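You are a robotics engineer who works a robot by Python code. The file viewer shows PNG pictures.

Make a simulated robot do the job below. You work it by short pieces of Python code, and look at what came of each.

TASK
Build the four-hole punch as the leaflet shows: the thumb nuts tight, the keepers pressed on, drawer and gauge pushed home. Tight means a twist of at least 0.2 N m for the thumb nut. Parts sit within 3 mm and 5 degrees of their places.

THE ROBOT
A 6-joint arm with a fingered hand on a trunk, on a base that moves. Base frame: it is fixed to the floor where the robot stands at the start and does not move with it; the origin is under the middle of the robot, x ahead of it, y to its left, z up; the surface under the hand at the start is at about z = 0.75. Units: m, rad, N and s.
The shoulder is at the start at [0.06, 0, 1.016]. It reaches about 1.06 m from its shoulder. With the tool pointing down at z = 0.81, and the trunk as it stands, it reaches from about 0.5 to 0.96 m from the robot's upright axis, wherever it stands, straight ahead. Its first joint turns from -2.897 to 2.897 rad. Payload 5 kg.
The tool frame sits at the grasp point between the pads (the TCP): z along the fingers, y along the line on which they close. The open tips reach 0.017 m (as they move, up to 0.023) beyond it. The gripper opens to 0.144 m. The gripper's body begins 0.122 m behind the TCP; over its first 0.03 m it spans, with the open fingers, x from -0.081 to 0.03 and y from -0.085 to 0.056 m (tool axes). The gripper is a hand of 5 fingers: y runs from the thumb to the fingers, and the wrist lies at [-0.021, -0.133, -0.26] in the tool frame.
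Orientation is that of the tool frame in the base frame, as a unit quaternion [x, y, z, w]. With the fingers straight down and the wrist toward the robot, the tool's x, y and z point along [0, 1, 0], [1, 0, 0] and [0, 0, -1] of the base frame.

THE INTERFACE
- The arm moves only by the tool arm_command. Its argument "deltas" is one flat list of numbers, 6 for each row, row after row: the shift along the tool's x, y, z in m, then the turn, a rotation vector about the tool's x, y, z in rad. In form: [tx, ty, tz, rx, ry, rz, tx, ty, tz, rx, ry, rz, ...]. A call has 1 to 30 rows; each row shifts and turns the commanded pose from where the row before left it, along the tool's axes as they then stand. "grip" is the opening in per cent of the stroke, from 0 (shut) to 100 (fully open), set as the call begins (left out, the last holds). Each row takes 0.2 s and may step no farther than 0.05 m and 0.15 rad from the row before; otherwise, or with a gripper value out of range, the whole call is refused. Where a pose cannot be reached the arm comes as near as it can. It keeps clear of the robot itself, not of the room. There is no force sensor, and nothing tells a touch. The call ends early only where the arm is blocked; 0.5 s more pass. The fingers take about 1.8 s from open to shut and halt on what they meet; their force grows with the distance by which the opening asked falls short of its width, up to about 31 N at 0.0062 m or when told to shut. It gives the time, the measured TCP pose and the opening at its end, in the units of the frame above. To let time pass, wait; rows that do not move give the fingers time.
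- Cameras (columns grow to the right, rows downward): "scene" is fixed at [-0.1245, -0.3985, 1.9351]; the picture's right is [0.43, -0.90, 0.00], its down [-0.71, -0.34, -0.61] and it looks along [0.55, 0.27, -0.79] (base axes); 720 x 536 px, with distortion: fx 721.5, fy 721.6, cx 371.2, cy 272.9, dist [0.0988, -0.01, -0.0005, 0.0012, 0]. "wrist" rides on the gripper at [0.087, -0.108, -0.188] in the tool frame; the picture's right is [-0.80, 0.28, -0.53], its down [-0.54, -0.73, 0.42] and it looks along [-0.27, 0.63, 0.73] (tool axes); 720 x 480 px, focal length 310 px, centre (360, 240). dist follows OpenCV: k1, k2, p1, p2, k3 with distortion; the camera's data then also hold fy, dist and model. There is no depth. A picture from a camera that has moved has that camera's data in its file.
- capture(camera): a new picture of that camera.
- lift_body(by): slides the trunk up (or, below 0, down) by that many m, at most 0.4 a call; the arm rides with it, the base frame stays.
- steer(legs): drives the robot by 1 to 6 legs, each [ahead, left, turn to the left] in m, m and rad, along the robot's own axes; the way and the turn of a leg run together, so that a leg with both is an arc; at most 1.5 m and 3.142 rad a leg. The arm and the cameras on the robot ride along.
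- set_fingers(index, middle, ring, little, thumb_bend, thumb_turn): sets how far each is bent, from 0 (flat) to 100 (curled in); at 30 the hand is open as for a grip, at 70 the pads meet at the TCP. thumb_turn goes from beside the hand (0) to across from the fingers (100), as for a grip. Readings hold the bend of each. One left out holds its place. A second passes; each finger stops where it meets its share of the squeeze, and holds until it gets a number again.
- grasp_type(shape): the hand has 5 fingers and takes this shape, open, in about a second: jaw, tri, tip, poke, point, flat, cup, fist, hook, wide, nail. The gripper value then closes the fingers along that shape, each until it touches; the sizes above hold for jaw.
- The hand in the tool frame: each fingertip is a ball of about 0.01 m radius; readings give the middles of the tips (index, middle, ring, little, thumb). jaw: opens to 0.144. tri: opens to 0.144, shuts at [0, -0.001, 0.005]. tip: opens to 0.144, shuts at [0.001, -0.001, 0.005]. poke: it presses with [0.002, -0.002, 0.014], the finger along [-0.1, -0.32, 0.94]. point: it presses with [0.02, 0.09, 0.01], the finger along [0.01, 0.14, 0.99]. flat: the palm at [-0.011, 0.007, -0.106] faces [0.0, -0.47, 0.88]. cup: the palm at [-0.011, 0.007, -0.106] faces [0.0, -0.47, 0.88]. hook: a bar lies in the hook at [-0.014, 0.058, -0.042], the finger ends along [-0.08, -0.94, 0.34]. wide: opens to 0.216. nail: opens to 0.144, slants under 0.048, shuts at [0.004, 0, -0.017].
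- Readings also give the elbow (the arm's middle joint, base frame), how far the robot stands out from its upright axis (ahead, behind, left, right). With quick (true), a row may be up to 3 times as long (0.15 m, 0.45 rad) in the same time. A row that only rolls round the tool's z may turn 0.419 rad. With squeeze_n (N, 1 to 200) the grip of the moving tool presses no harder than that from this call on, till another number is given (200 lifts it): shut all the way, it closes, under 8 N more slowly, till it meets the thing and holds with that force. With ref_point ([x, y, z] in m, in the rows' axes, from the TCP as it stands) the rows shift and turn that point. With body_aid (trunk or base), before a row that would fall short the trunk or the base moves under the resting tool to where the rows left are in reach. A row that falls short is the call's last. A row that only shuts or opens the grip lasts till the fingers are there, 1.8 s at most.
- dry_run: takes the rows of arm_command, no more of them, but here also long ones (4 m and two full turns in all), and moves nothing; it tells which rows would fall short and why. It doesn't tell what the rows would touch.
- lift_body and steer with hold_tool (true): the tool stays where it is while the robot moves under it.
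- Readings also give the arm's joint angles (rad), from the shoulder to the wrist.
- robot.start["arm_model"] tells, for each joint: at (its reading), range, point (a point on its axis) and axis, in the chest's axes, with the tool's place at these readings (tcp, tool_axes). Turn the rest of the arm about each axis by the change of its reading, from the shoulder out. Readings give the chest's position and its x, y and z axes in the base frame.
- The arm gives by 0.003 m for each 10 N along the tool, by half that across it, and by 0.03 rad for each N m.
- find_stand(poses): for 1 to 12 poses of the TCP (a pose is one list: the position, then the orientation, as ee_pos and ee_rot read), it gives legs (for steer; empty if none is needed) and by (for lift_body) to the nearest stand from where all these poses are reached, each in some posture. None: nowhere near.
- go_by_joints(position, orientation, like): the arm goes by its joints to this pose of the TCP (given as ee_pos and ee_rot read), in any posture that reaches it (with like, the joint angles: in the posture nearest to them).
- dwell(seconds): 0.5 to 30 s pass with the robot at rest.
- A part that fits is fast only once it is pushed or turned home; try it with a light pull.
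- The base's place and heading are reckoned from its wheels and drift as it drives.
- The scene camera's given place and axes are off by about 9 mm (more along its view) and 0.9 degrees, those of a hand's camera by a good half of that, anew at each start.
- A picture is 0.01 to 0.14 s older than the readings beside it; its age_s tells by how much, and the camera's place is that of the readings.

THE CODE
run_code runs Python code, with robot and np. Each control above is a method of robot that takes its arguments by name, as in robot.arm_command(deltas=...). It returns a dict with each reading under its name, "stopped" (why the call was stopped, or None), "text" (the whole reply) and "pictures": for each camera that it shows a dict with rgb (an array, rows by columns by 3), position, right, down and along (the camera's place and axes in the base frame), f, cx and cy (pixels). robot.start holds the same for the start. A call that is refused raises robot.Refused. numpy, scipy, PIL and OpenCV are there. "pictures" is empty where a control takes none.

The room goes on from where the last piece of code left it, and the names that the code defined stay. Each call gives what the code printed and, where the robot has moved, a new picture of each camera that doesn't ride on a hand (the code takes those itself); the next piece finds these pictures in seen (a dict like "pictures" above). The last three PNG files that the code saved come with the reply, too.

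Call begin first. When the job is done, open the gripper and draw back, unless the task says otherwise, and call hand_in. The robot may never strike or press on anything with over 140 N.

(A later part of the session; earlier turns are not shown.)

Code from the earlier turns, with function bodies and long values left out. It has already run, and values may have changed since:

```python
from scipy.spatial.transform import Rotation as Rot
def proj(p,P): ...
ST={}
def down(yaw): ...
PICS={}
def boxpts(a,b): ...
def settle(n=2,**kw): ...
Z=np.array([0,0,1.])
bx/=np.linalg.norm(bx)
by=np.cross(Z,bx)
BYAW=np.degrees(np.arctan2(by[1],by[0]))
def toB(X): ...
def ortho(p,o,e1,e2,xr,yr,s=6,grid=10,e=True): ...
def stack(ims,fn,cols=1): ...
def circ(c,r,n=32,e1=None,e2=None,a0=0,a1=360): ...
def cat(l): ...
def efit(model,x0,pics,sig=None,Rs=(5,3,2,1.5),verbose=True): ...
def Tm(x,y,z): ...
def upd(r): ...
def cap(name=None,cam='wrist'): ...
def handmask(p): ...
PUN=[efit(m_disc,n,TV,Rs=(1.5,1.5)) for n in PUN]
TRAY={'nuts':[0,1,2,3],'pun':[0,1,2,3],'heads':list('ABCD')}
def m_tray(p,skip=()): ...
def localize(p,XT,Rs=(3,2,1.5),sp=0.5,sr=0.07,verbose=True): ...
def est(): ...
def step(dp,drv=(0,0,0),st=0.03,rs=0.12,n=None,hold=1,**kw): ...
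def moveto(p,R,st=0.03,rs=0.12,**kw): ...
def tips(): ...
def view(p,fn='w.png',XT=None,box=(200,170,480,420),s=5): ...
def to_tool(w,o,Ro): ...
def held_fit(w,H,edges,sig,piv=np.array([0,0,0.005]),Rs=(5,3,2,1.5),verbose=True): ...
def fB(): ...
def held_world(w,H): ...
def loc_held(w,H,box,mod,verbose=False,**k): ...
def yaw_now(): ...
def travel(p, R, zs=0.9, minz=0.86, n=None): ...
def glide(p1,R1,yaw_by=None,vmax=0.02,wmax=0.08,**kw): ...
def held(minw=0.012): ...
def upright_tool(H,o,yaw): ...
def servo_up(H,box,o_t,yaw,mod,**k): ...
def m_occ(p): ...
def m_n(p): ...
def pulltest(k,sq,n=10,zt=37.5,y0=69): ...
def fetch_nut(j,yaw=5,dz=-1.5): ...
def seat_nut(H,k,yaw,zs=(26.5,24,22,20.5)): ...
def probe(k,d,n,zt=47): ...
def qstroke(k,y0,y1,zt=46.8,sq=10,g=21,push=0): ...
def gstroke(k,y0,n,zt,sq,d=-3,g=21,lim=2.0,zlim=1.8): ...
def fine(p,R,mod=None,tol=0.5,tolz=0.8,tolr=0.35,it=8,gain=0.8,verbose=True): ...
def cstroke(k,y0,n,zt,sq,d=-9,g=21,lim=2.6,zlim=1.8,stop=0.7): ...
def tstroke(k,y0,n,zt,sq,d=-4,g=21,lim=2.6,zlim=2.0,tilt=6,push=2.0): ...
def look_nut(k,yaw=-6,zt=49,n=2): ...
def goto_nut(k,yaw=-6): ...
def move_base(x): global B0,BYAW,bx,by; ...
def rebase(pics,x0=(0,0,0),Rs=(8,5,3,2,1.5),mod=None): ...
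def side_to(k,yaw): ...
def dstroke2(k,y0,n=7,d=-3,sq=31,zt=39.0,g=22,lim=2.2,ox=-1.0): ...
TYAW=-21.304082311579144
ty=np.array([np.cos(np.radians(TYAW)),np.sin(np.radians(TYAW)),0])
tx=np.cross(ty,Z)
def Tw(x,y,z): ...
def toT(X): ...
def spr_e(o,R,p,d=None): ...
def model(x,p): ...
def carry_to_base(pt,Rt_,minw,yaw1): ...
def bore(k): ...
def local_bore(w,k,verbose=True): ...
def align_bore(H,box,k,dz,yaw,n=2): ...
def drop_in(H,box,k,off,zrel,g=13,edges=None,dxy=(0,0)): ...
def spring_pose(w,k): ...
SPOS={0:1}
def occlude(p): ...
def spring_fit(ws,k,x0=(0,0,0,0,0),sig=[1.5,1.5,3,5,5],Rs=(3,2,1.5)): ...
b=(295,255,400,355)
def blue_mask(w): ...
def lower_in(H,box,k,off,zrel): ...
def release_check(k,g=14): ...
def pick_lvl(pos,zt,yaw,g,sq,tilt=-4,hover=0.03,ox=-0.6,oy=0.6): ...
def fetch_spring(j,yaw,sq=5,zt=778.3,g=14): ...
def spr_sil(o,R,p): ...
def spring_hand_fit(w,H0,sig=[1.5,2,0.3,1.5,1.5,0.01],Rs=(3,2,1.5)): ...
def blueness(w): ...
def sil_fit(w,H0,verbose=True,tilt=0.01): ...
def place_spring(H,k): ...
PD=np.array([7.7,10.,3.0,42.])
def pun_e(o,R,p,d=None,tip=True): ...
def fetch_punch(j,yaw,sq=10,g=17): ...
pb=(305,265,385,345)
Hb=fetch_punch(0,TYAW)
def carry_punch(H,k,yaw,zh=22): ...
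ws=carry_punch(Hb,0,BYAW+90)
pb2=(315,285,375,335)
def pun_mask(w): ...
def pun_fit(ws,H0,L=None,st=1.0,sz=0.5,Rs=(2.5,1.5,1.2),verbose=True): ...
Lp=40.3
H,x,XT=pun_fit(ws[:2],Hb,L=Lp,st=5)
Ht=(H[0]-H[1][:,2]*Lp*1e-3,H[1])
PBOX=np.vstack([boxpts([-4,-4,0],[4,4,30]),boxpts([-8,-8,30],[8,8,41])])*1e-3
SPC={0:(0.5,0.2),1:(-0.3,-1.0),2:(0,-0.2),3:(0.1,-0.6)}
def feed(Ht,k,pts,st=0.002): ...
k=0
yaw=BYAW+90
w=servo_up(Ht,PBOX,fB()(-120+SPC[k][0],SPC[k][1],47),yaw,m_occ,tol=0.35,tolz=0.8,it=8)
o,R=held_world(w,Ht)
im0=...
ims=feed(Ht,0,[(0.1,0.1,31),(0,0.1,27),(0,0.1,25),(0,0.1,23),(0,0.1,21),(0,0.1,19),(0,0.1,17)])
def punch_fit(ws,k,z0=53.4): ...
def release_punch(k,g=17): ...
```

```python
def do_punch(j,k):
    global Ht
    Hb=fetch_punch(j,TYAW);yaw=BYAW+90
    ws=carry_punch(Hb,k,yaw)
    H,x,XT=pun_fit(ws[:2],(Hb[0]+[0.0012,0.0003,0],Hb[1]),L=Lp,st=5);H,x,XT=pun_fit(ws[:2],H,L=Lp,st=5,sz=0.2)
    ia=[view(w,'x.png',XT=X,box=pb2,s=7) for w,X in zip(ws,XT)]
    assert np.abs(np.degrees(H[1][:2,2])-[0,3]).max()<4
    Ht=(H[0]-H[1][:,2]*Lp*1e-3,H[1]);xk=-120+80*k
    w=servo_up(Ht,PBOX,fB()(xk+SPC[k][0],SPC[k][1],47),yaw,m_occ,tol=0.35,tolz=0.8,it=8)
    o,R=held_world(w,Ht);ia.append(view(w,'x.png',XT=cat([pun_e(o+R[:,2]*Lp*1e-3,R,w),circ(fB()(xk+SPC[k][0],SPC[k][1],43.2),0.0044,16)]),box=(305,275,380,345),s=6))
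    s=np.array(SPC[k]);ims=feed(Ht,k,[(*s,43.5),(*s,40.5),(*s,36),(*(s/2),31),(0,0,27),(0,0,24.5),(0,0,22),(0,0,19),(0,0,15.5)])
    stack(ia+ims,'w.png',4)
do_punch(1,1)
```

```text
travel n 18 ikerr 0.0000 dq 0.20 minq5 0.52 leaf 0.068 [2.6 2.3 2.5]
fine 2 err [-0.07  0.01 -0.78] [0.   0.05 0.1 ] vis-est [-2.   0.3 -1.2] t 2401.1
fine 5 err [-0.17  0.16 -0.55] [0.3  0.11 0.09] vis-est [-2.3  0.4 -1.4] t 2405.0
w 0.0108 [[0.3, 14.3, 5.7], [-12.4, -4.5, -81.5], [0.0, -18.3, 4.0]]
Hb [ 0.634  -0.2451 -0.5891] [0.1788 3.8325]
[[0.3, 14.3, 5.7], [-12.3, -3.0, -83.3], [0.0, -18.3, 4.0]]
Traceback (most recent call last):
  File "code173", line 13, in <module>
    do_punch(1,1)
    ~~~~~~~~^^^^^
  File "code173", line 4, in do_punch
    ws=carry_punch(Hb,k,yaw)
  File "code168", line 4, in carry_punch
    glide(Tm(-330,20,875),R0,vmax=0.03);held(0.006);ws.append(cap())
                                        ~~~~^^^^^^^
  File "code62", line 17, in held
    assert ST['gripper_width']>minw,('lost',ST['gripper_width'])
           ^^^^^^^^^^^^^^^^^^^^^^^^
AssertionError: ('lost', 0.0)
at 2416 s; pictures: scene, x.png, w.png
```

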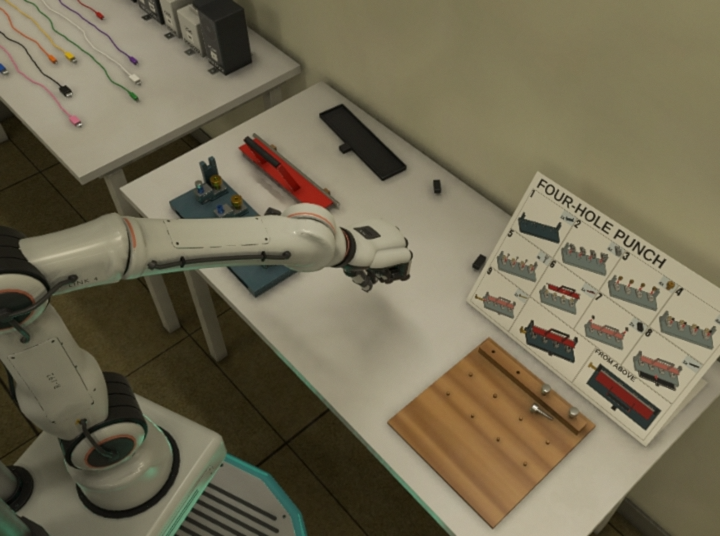

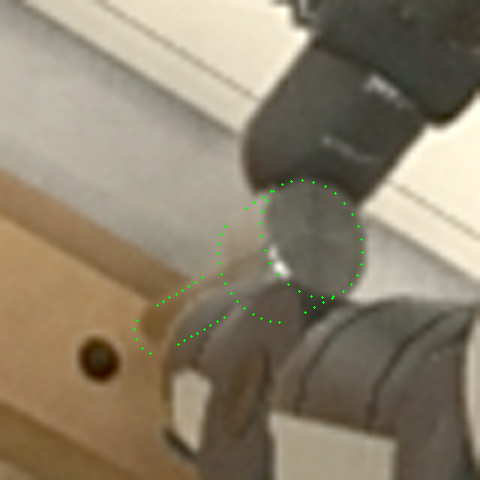

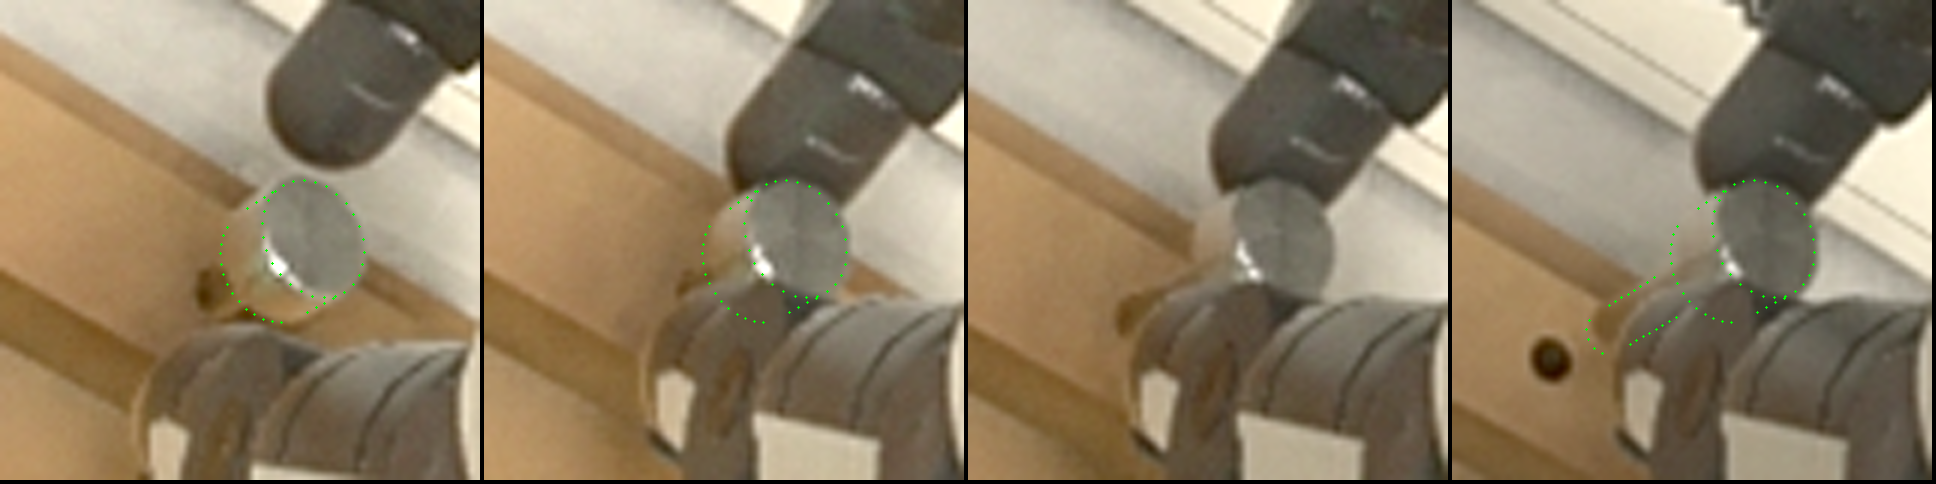

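```python
settle(1,grip=17)
travel(Tm(75,50,835),down(TYAW),zs=0.88);moveto(Tm(75,50,835),down(TYAW));w1=cap('p1');localize(w1,m_tray(w1))
glide(Tm(70,100,835),down(TYAW+30));w2=cap('p2');localize(w2,m_tray(w2))
glide(Tm(60,45,835),down(TYAW-45),wmax=0.12);w3=cap('p3');localize(w3,m_tray(w3))
stack([ortho(w,Tm(0,0,763),tx,ty,(-20,100),(50,140),s=5) for w in (w1,w2,w3)],'w.png',3)
```

```text
travel n 11 ikerr 0.0000 dq 0.18 minq5 0.51 leaf 0.133 [-3.   1.6  1.4]
[-1.89 -1.11  0.67  0.01  0.04  0.01] sd [0.15 0.14 0.17 0.06 0.06 0.04] n 113 med 0.08
[-1.61 -0.83 -0.37  0.    0.02  0.01] sd [0.17 0.12 0.2  0.05 0.06 0.05] n 105 med 0.10
[-1.36 -0.14 -0.22  0.01  0.05 -0.03] sd [0.11 0.23 0.33 0.06 0.06 0.04] n 110 med 0.13
at 2430 s; pictures: scene, w.png
```

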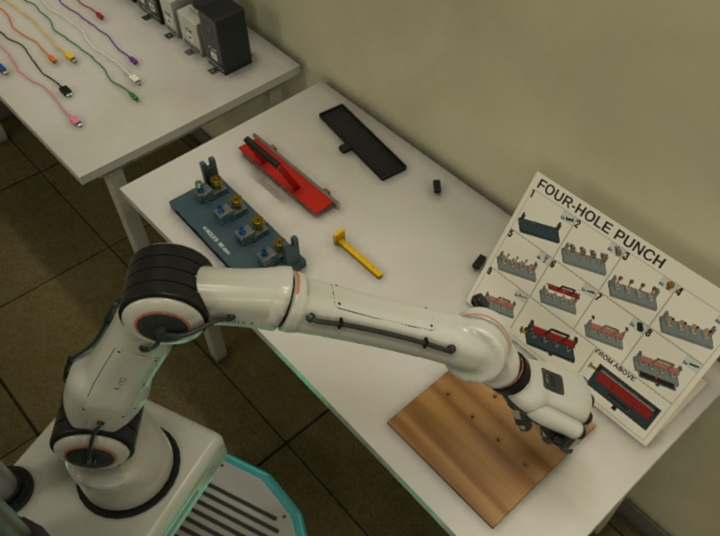

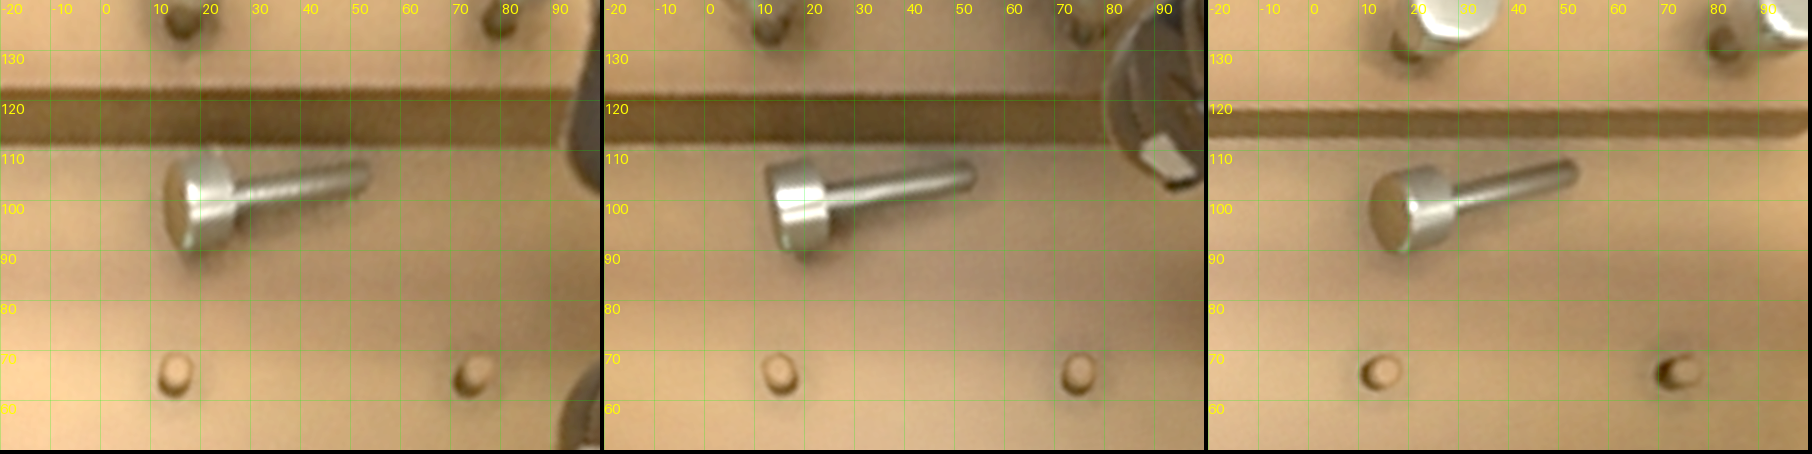

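```python
for n in ('tri20','tri8','tip20','tip8','nail20','nail8'):
    print(n,np.round(np.array(PICS[n]['st']['fingertips'])*1e3,1).tolist(),PICS[n]['st']['gripper_width'])
def balls(w,r=(0.009,0.009,0.009,0.009,0.011),idx=(0,4)):
    L=[]
    for i in idx:
        c=w['Pt']+w['Rt']@np.array(w['st']['fingertips'][i]);v=c-w['position'];v/=np.linalg.norm(v);e1=np.cross(v,Z);e1/=np.linalg.norm(e1);L.append(circ(c,r[i],30,e1,np.cross(v,e1)))
    return cat(L)
B2=(305,250,400,345)
stack([view(w,'x.png',XT=balls(w),box=B2,s=6) for w in (ws[0],PICS['g2'])]+[view(PICS[n],'x.png',box=B2,s=6) for n in('tri8',)],'w.png',3)
```

```text
tri20 [[13.3, 24.4, 6.1], [-12.8, 24.2, 5.8], [-35.1, -10.0, -78.1], [-52.5, -12.2, -88.1], [1.1, -26.2, 3.8]] 0.0284
tri8 [[12.9, 14.8, 5.4], [-11.8, 15.5, 5.8], [-35.1, -10.0, -78.1], [-51.3, -12.2, -87.7], [0.0, -16.3, 4.1]] 0.0119
tip20 [[0.1, 24.2, 6.1], [-11.8, -5.9, -66.7], [-34.5, -10.2, -78.9], [-52.5, -11.0, -88.2], [0.2, -25.7, 4.0]] 0.0265
tip8 [[0.5, 16.2, 5.8], [-12.0, -5.3, -67.5], [-35.5, -10.3, -78.5], [-52.4, -10.5, -87.6], [0.4, -16.7, 5.0]] 0.011
nail20 [[4.8, 24.0, -16.1], [-11.2, -5.8, -67.0], [-35.3, -9.7, -77.7], [-50.8, -12.1, -87.5], [3.4, -25.3, -18.3]] 0.0286
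nail8 [[3.5, 15.6, -16.1], [-11.6, -4.7, -67.0], [-35.0, -9.5, -78.3], [-51.8, -12.1, -86.7], [2.3, -17.2, -18.4]] 0.01
at 2430 s; pictures: x.png, w.png
```

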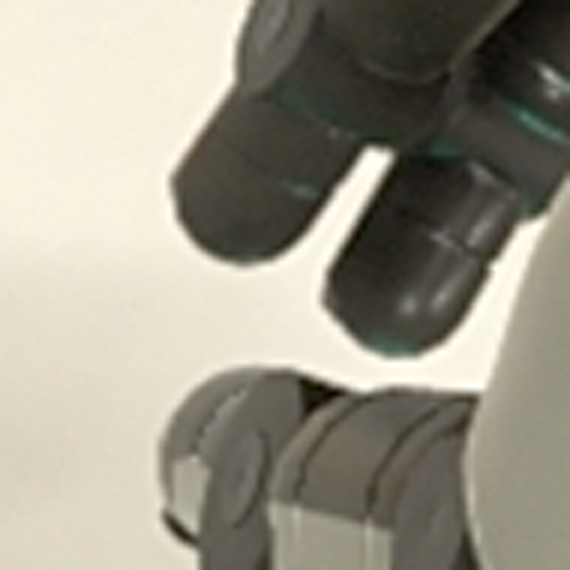

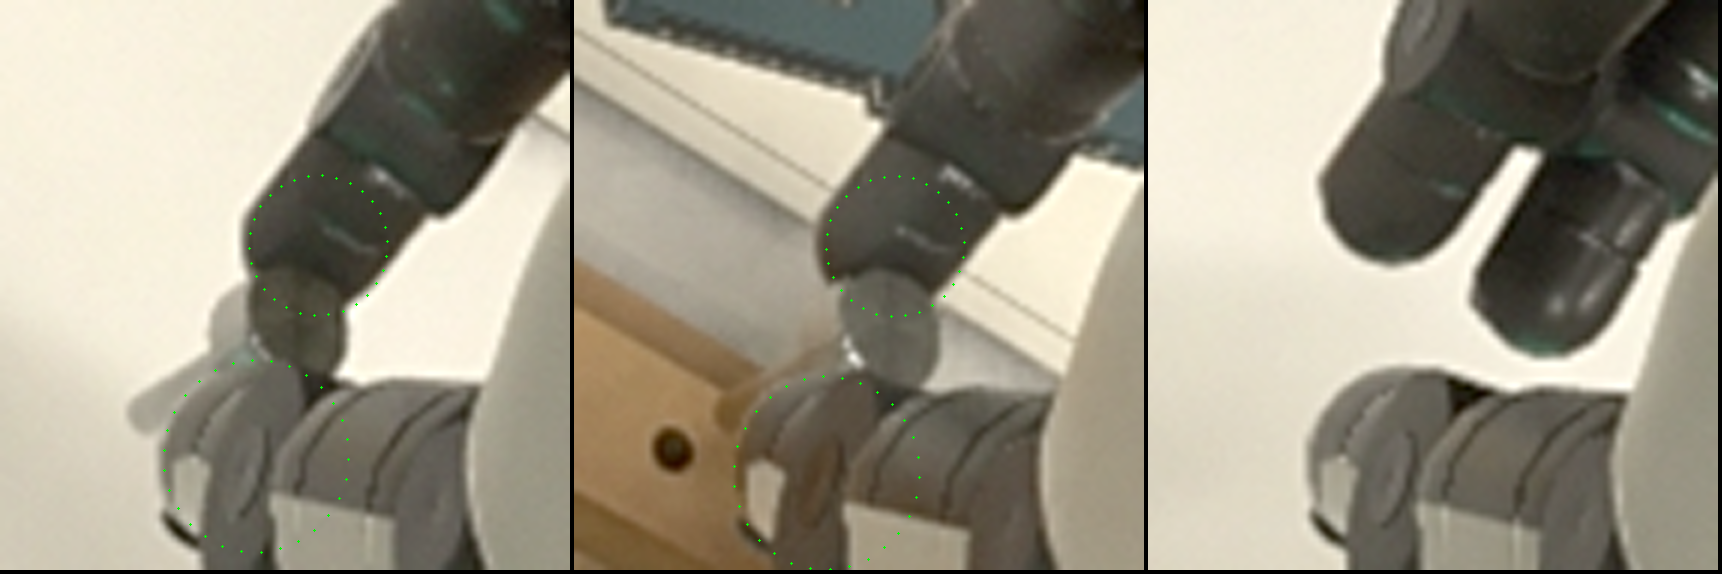

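```python
def head_px(w,H0):
    m0=w['mask'];w['mask']=pun_mask(w)
    Hn,XT=held_fit(w,H0,lambda o,R,p:pun_e(o,R,p,tip=False),[1.5,1.5,0.01,.01,.01,.01],Rs=(2.5,1.5),verbose=False);w['mask']=m0;return Hn,XT
def fetch_punch(j,yaw,sq=6,g=17):
    top=Tm(PUN[j][0],PUN[j][1],799.7)
    w0=pick_lvl(top,800.6,yaw,g,sq,hover=0.03,ox=-1.2,oy=0.3);TRAY['pun'].remove(j);print('w',ST['gripper_width'],tips())
    w1=cap('g1');localize(w1,m_tray(w1),verbose=False)
    Hb=to_tool(w1,top,np.eye(3));print('Hb',Hb[0]*1e3,np.degrees(Hb[1][:2,2]))
    ims=[view(w0,'x.png',XT=pun_e(top,np.eye(3),w0,tip=False),box=pb,s=5)]
    def look():
        w=cap('g2');Hn,XT=head_px(w,Hb);print('  t',ST['t'],np.round(Hn[0]*1e3,1),ST['gripper_width'],tips()[0],tips()[2]);ims.append(view(w,'x.png',XT=XT,box=pb,s=5));return Hn
    look();step([0,0,0.008],st=0.003,hold=1);look();upd(robot.dwell(seconds=5));look();held(0.006)
    step([0,0,0.014],st=0.003,hold=2);look();upd(robot.dwell(seconds=5));Hn=look();held(0.006)
    stack(ims,'w.png',3);return (Hn[0],Hb[1])
Hb=fetch_punch(2,TYAW)
```

```text
travel n 7 ikerr 0.0000 dq 0.20 minq5 0.68 leaf 0.068 [-1.5  0.3 -0.2]
fine 1 err [-0.07 -0.68  0.43] [ 0.08 -0.01 -0.16] vis-est [-1.9 -0.5 -0.1] t 2434.8
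fine 5 err [-0.53  0.1  -0.73] [0.04 0.31 0.07] vis-est [-1.8 -0.9 -0.1] t 2438.5
w 0.0137 [[0.9, 15.9, 6.2], [-11.7, -4.5, -81.8], [0.1, -16.6, 3.8]]
Hb [ 0.9849 -0.0588  0.2635] [-0.0682  3.6864]
  t 2440.5 [1.4 1.3 0.3] 0.0137 [0.9, 15.9, 6.2] [0.1, -16.6, 3.8]
  t 2441.4 [1.3 1.2 0.3] 0.0137 [0.9, 15.9, 6.2] [0.1, -16.6, 3.8]
  t 2446.4 [1.9 0.9 0.3] 0.0122 [0.9, 15.9, 6.2] [1.4, -17.3, 3.8]
  t 2447.9 [1.2 0.8 0.3] 0.0127 [0.9, 15.9, 6.2] [0.3, -16.9, 4.2]
  t 2452.9 [1.9 0.6 0.3] 0.0118 [0.9, 15.9, 6.2] [0.4, -18.0, 4.1]
at 2453 s; pictures: scene, x.png, w.png
```

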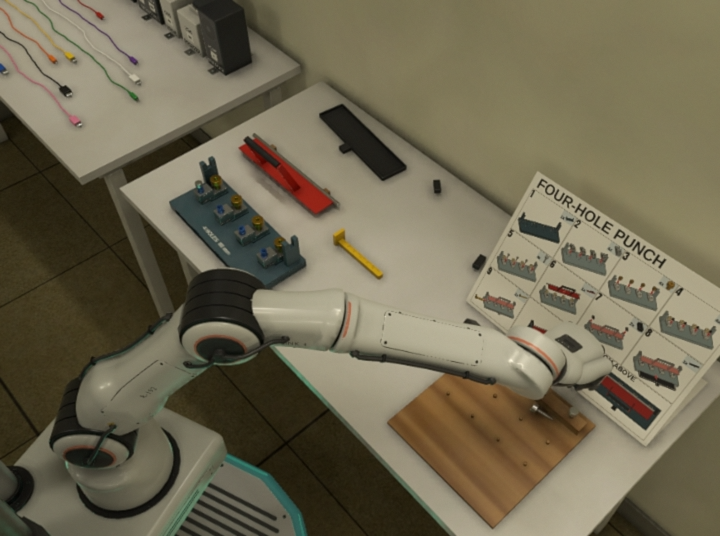

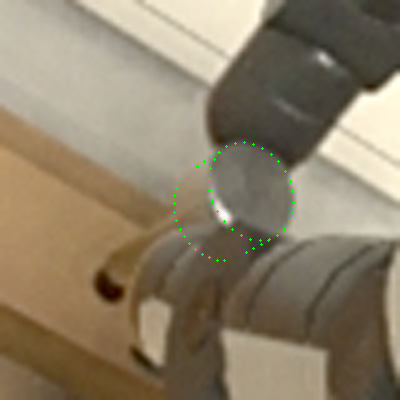

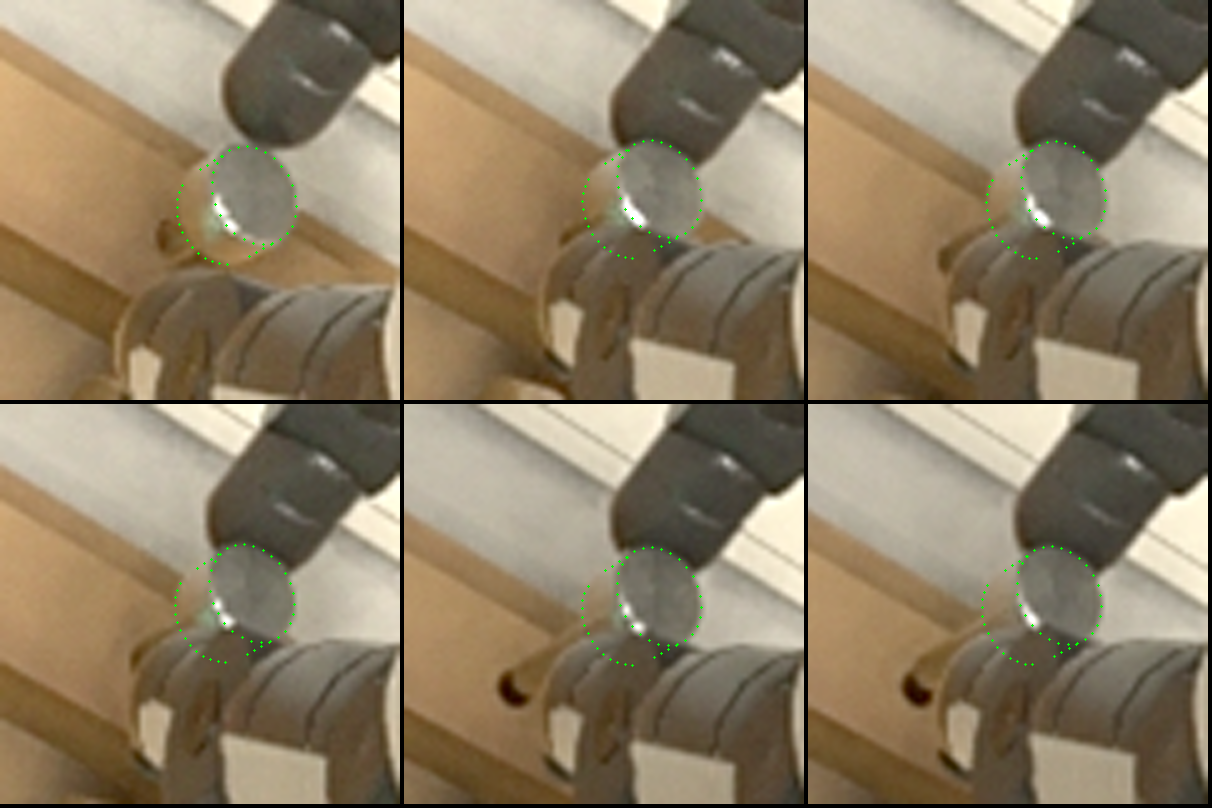

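```python
def carry_punch(H,k,yaw,zh=22):
    pt,Rt_=upright_tool(H,fB()(-120+80*k,0,43.4+42+zh),yaw);ws=[]
    p0,R0=est();t=toT(p0);glide(Tm(t[0],t[1]-10,855),R0,vmax=0.008);held(0.006)
    glide(Tm(t[0]-20,60,850),R0,vmax=0.012);held(0.006)
    glide(Tm(-330,20,850),R0,vmax=0.022);held(0.006);ws.append(cap())
    glide(Tm(-330,0,890),Rt_,yaw_by=yaw-yaw_now(),vmax=0.01,wmax=0.08);held(0.006);ws.append(cap())
    glide(np.r_[pt[:2],0.893],Rt_,vmax=0.022);held(0.006)
    glide(pt,Rt_,vmax=0.01);held(0.006);ws.append(cap('cur'))
    return ws
def insert_punch(Hb,k):
    global Ht,ws
    yaw=BYAW+90;ws=carry_punch(Hb,k,yaw)
    H,x,XT=pun_fit(ws[:2],Hb,L=Lp,st=5);H,x,XT=pun_fit(ws[:2],H,L=Lp,st=5,sz=0.2)
    ia=[view(w,'x.png',XT=X,box=pb2,s=7) for w,X in zip(ws,XT)];stack(ia,'a.png',2)
    assert np.abs(np.degrees(H[1][:2,2])-[0,3]).max()<4
    Ht=(H[0]-H[1][:,2]*Lp*1e-3,H[1]);xk=-120+80*k
    w=servo_up(Ht,PBOX,fB()(xk+SPC[k][0],SPC[k][1],47),yaw,m_occ,tol=0.35,tolz=0.8,it=8)
    o,R=held_world(w,Ht);ia.append(view(w,'x.png',XT=cat([pun_e(o+R[:,2]*Lp*1e-3,R,w),circ(fB()(xk+SPC[k][0],SPC[k][1],43.2),0.0044,16)]),box=(305,275,380,345),s=6))
    s=np.array(SPC[k]);ims=feed(Ht,k,[(*s,43.5),(*s,40.5),(*s,36),(*(s/2),31),(0,0,27),(0,0,24.5),(0,0,22),(0,0,19),(0,0,15.5)])
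    stack(ia+ims,'w.png',4)
insert_punch(Hb,1)
```

```text
[-0.19  0.12  0.04 -0.84 -0.64 40.3   7.41  2.94] sd [0.22 0.29 0.48 0.36 0.35 0.02 0.06 0.12] n 88 med 0.17
top [1.78 0.64 0.32] tilt [0.57 2.85] tip [ 1.37 -1.37 40.56]
[-0.    0.06  0.01  0.18  0.03 40.3   7.4   2.94] sd [0.11 0.15 0.2  0.36 0.35 0.02 0.06 0.12] n 88 med 0.18
top [1.77 0.72 0.33] tilt [0.54 3.03] tip [ 1.39 -1.42 40.57]
servo 7 err B [ 0.88 -0.12 -0.46] [-0.19  0.19  0.29] t 2481.7
  want 43.5 tip [ 0.1 -1.1 43.9] [0.9, 15.9, 6.2] [1.3, -16.9, 3.6]
  want 40.5 tip [-0.6 -1.4 39.8] [0.9, 15.9, 6.2] [1.3, -16.9, 3.6]
  want 36.0 tip [-0.6 -1.4 36.5] [0.9, 15.9, 6.2] [1.3, -16.9, 3.6]
  want 31.0 tip [-0.2 -0.7 31.4] [0.9, 15.9, 6.2] [1.3, -16.9, 3.6]
  want 27.0 tip [-0.5 -0.6 26.5] [0.9, 15.9, 6.2] [1.3, -16.9, 3.6]
  want 24.5 tip [ 0.1  0.2 25.4] [0.9, 15.9, 6.2] [1.3, -16.9, 3.6]
  want 22.0 tip [-0.1 -0.  21.1] [1.6, 15.4, 5.0] [0.6, -16.3, 4.3]
  want 19.0 tip [-0.4 -0.  18.4] [1.6, 15.4, 5.0] [-0.3, -16.5, 4.0]
  want 15.5 tip [ 0.1 -1.  15.7] [1.6, 15.4, 5.0] [-0.3, -16.5, 4.0]
at 2489 s; pictures: scene, a.png, x.png, w.png
```

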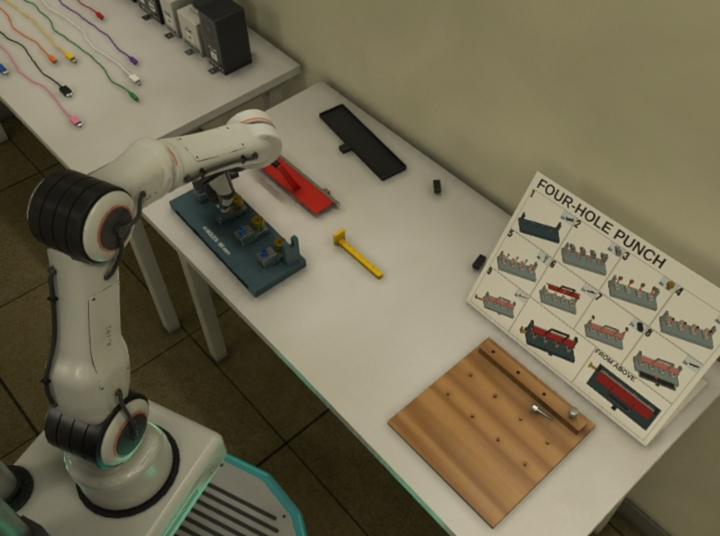

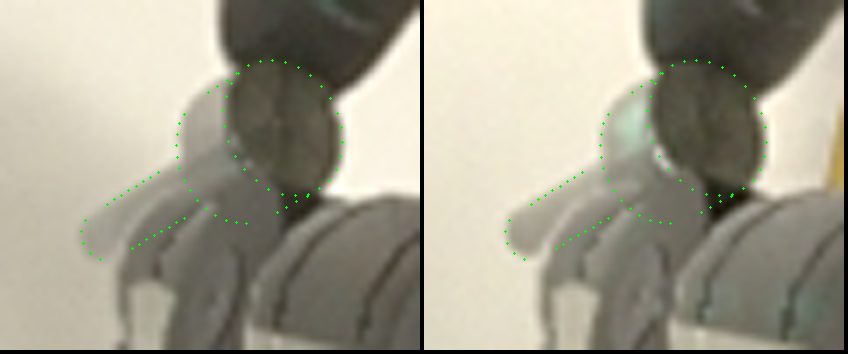

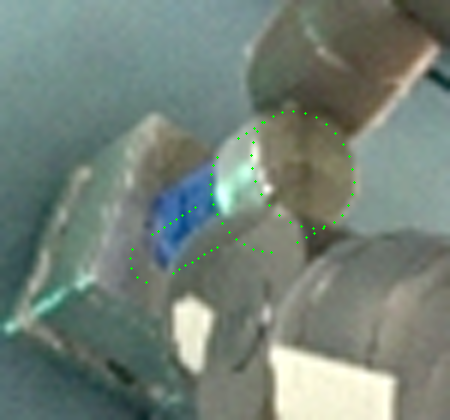

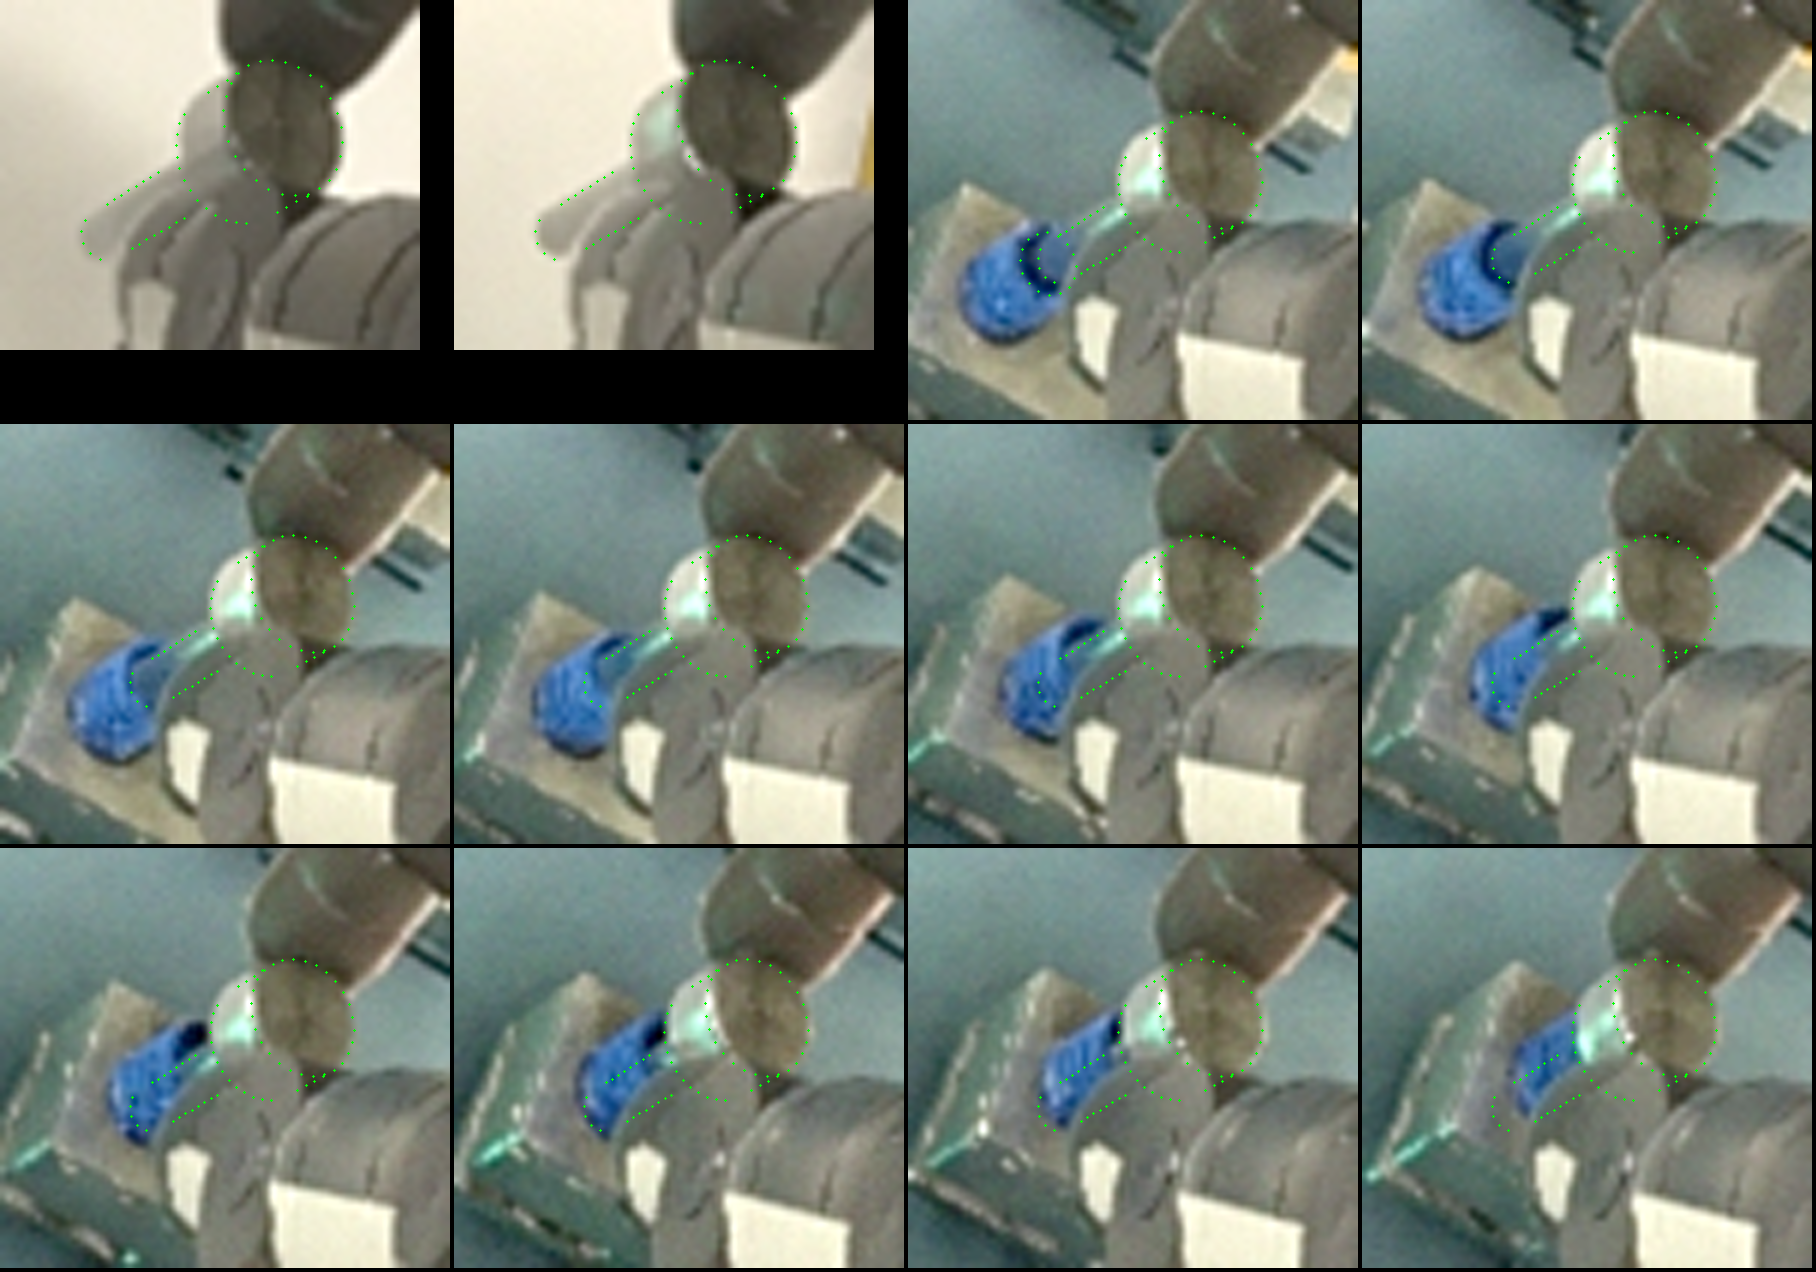

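```python
release_punch(1)
```

```text
[ 0.13 -0.73 -0.02  4.28 -0.71] sd [0.07 0.1  0.23 0.91 0.63] n 100 med 0.25
at 2499 s; pictures: scene, x.png, w.png
```

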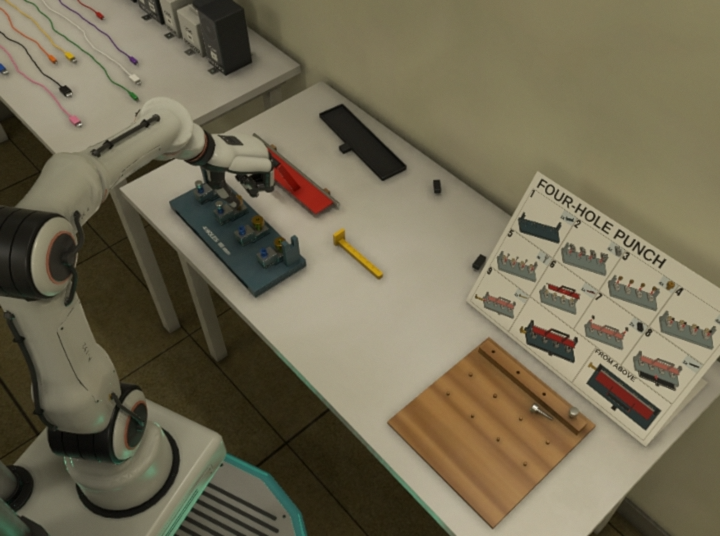

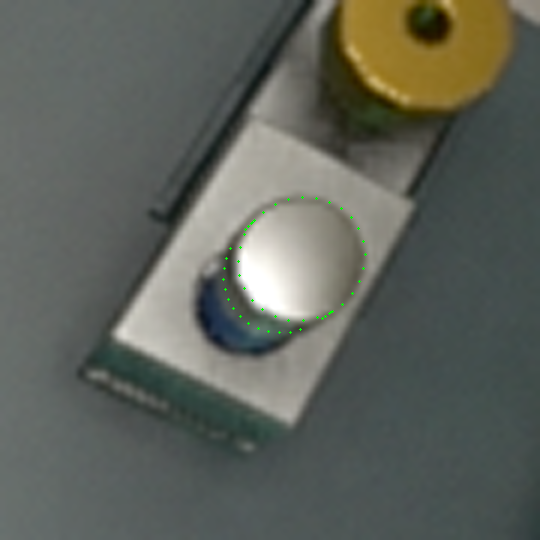

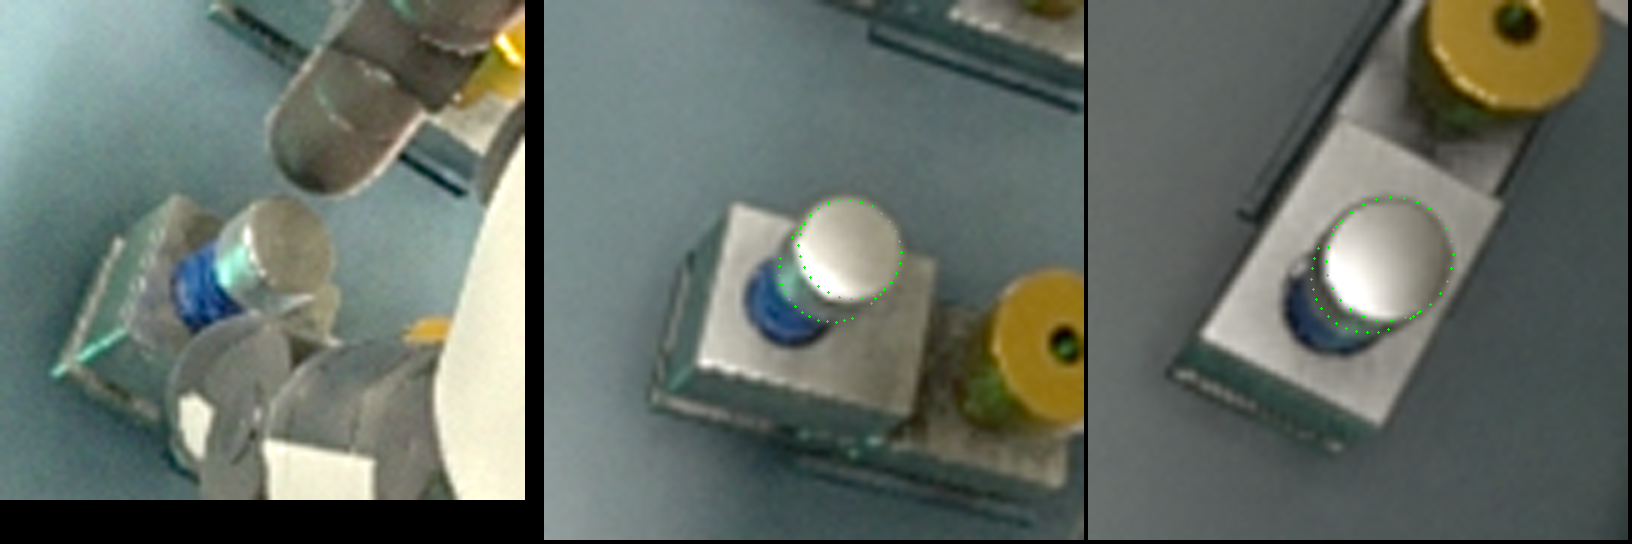

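```python
Hb=fetch_punch(3,TYAW-15)
```

```text
travel n 19 ikerr 0.0000 dq 0.16 minq5 0.53 leaf 0.064 [-0.4  1.2  3.4]
fine 4 err [ 0.23 -0.15  0.26] [-0.04 -0.39 -0.46] vis-est [-1.1 -0.4  0.5] t 2508.6
fine 5 err [ 0.04 -0.25 -0.22] [-0.15  0.1   0.01] vis-est [-1.1  0.1 -0.3] t 2512.7
w 0.0116 [[1.9, 14.0, 5.7], [-11.9, -4.6, -81.3], [0.1, -18.5, 3.9]]
Hb [ 1.1662 -0.5061  1.1   ] [-0.1847  4.0068]
  t 2514.7 [ 1.5 -0.9  1.1] 0.0116 [1.9, 14.0, 5.7] [0.1, -18.5, 3.9]
  t 2515.7 [ 1.4 -0.9  1.1] 0.0116 [1.9, 14.0, 5.7] [0.1, -18.5, 3.9]
  t 2520.7 [ 2.  -0.8  1.1] 0.0115 [1.9, 14.0, 5.7] [1.0, -19.6, 5.2]
  t 2522.2 [ 1.6 -0.8  1.1] 0.0113 [1.9, 14.0, 5.7] [0.8, -18.2, 4.4]
  t 2527.2 [ 1.6 -0.8  1.1] 0.0113 [1.9, 14.0, 5.7] [0.8, -18.2, 4.4]
at 2527 s; pictures: scene, x.png, w.png
```

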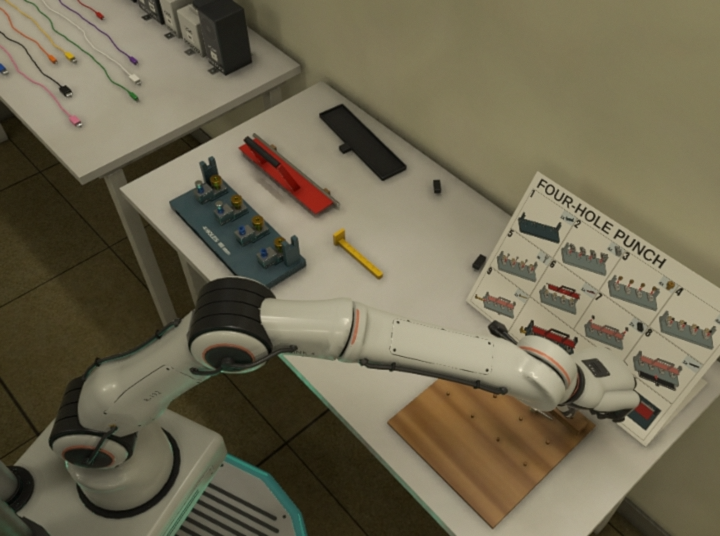

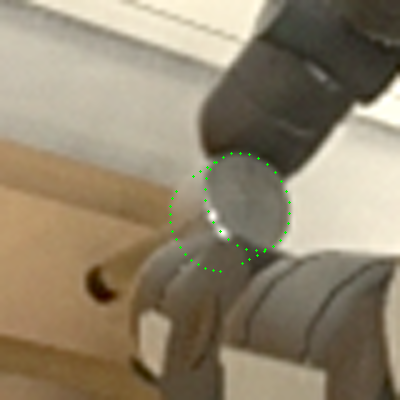

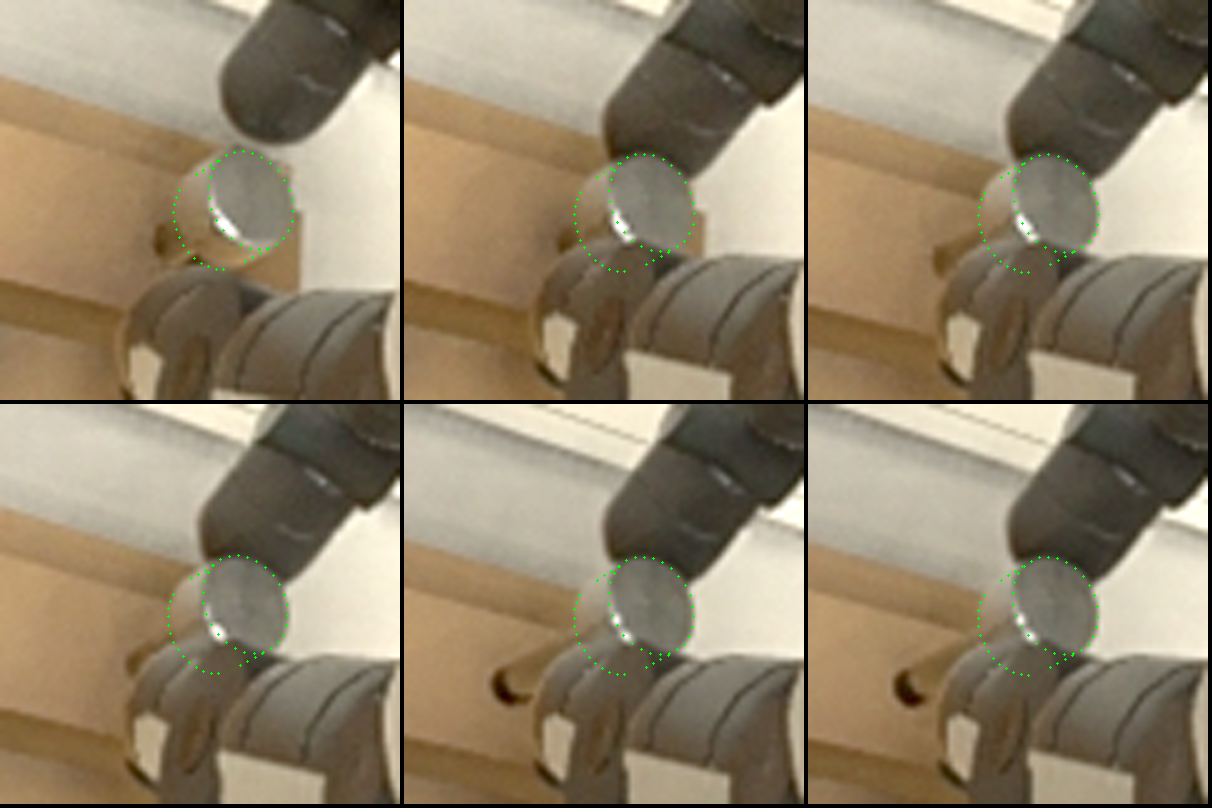

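```python
insert_punch(Hb,2)
```

```text
[-0.    0.19  0.06 -1.46 -0.1  40.3   7.36  2.88] sd [0.23 0.29 0.48 0.35 0.34 0.02 0.08 0.11] n 81 med 0.13
top [ 1.6  -0.67  1.18] tilt [-0.09  2.55] tip [ 1.66 -2.46 41.44]
[ 0.01  0.03  0.01  0.05 -0.02 40.3   7.36  2.87] sd [0.12 0.17 0.2  0.34 0.34 0.02 0.08 0.11] n 82 med 0.14
top [ 1.61 -0.63  1.2 ] tilt [-0.07  2.6 ] tip [ 1.66 -2.46 41.45]
servo 7 err B [0.41 0.29 0.29] [ 0.12 -0.02 -0.15] t 2555.7
  want 43.5 tip [ 0.2 -0.1 43.7] [1.9, 14.0, 5.7] [0.8, -18.2, 4.4]
  want 40.5 tip [ 0.3 -0.8 39.8] [1.9, 14.0, 5.7] [0.8, -18.2, 4.4]
  want 36.0 tip [-0.2 -0.4 36.7] [1.9, 14.0, 5.7] [0.8, -18.2, 4.4]
  want 31.0 tip [-0.2 -0.9 30.4] [1.9, 14.0, 5.7] [0.8, -18.2, 4.4]
  want 27.0 tip [-0.8 -0.5 26.9] [1.9, 14.0, 5.7] [0.8, -18.2, 4.4]
  want 24.5 tip [ 0.1 -0.1 24.7] [1.9, 14.0, 5.7] [0.8, -18.2, 4.4]
  want 22.0 tip [ 0.4 -0.2 21.3] [1.9, 14.0, 5.7] [0.8, -18.2, 4.4]
  want 19.0 tip [-0.1  0.3 19.1] [1.9, 14.0, 5.7] [0.8, -18.2, 4.4]
  want 15.5 tip [ 0.7 -0.4 16.3] [1.9, 14.0, 5.7] [0.8, -18.2, 4.4]
at 2563 s; pictures: scene, a.png, x.png, w.png
```

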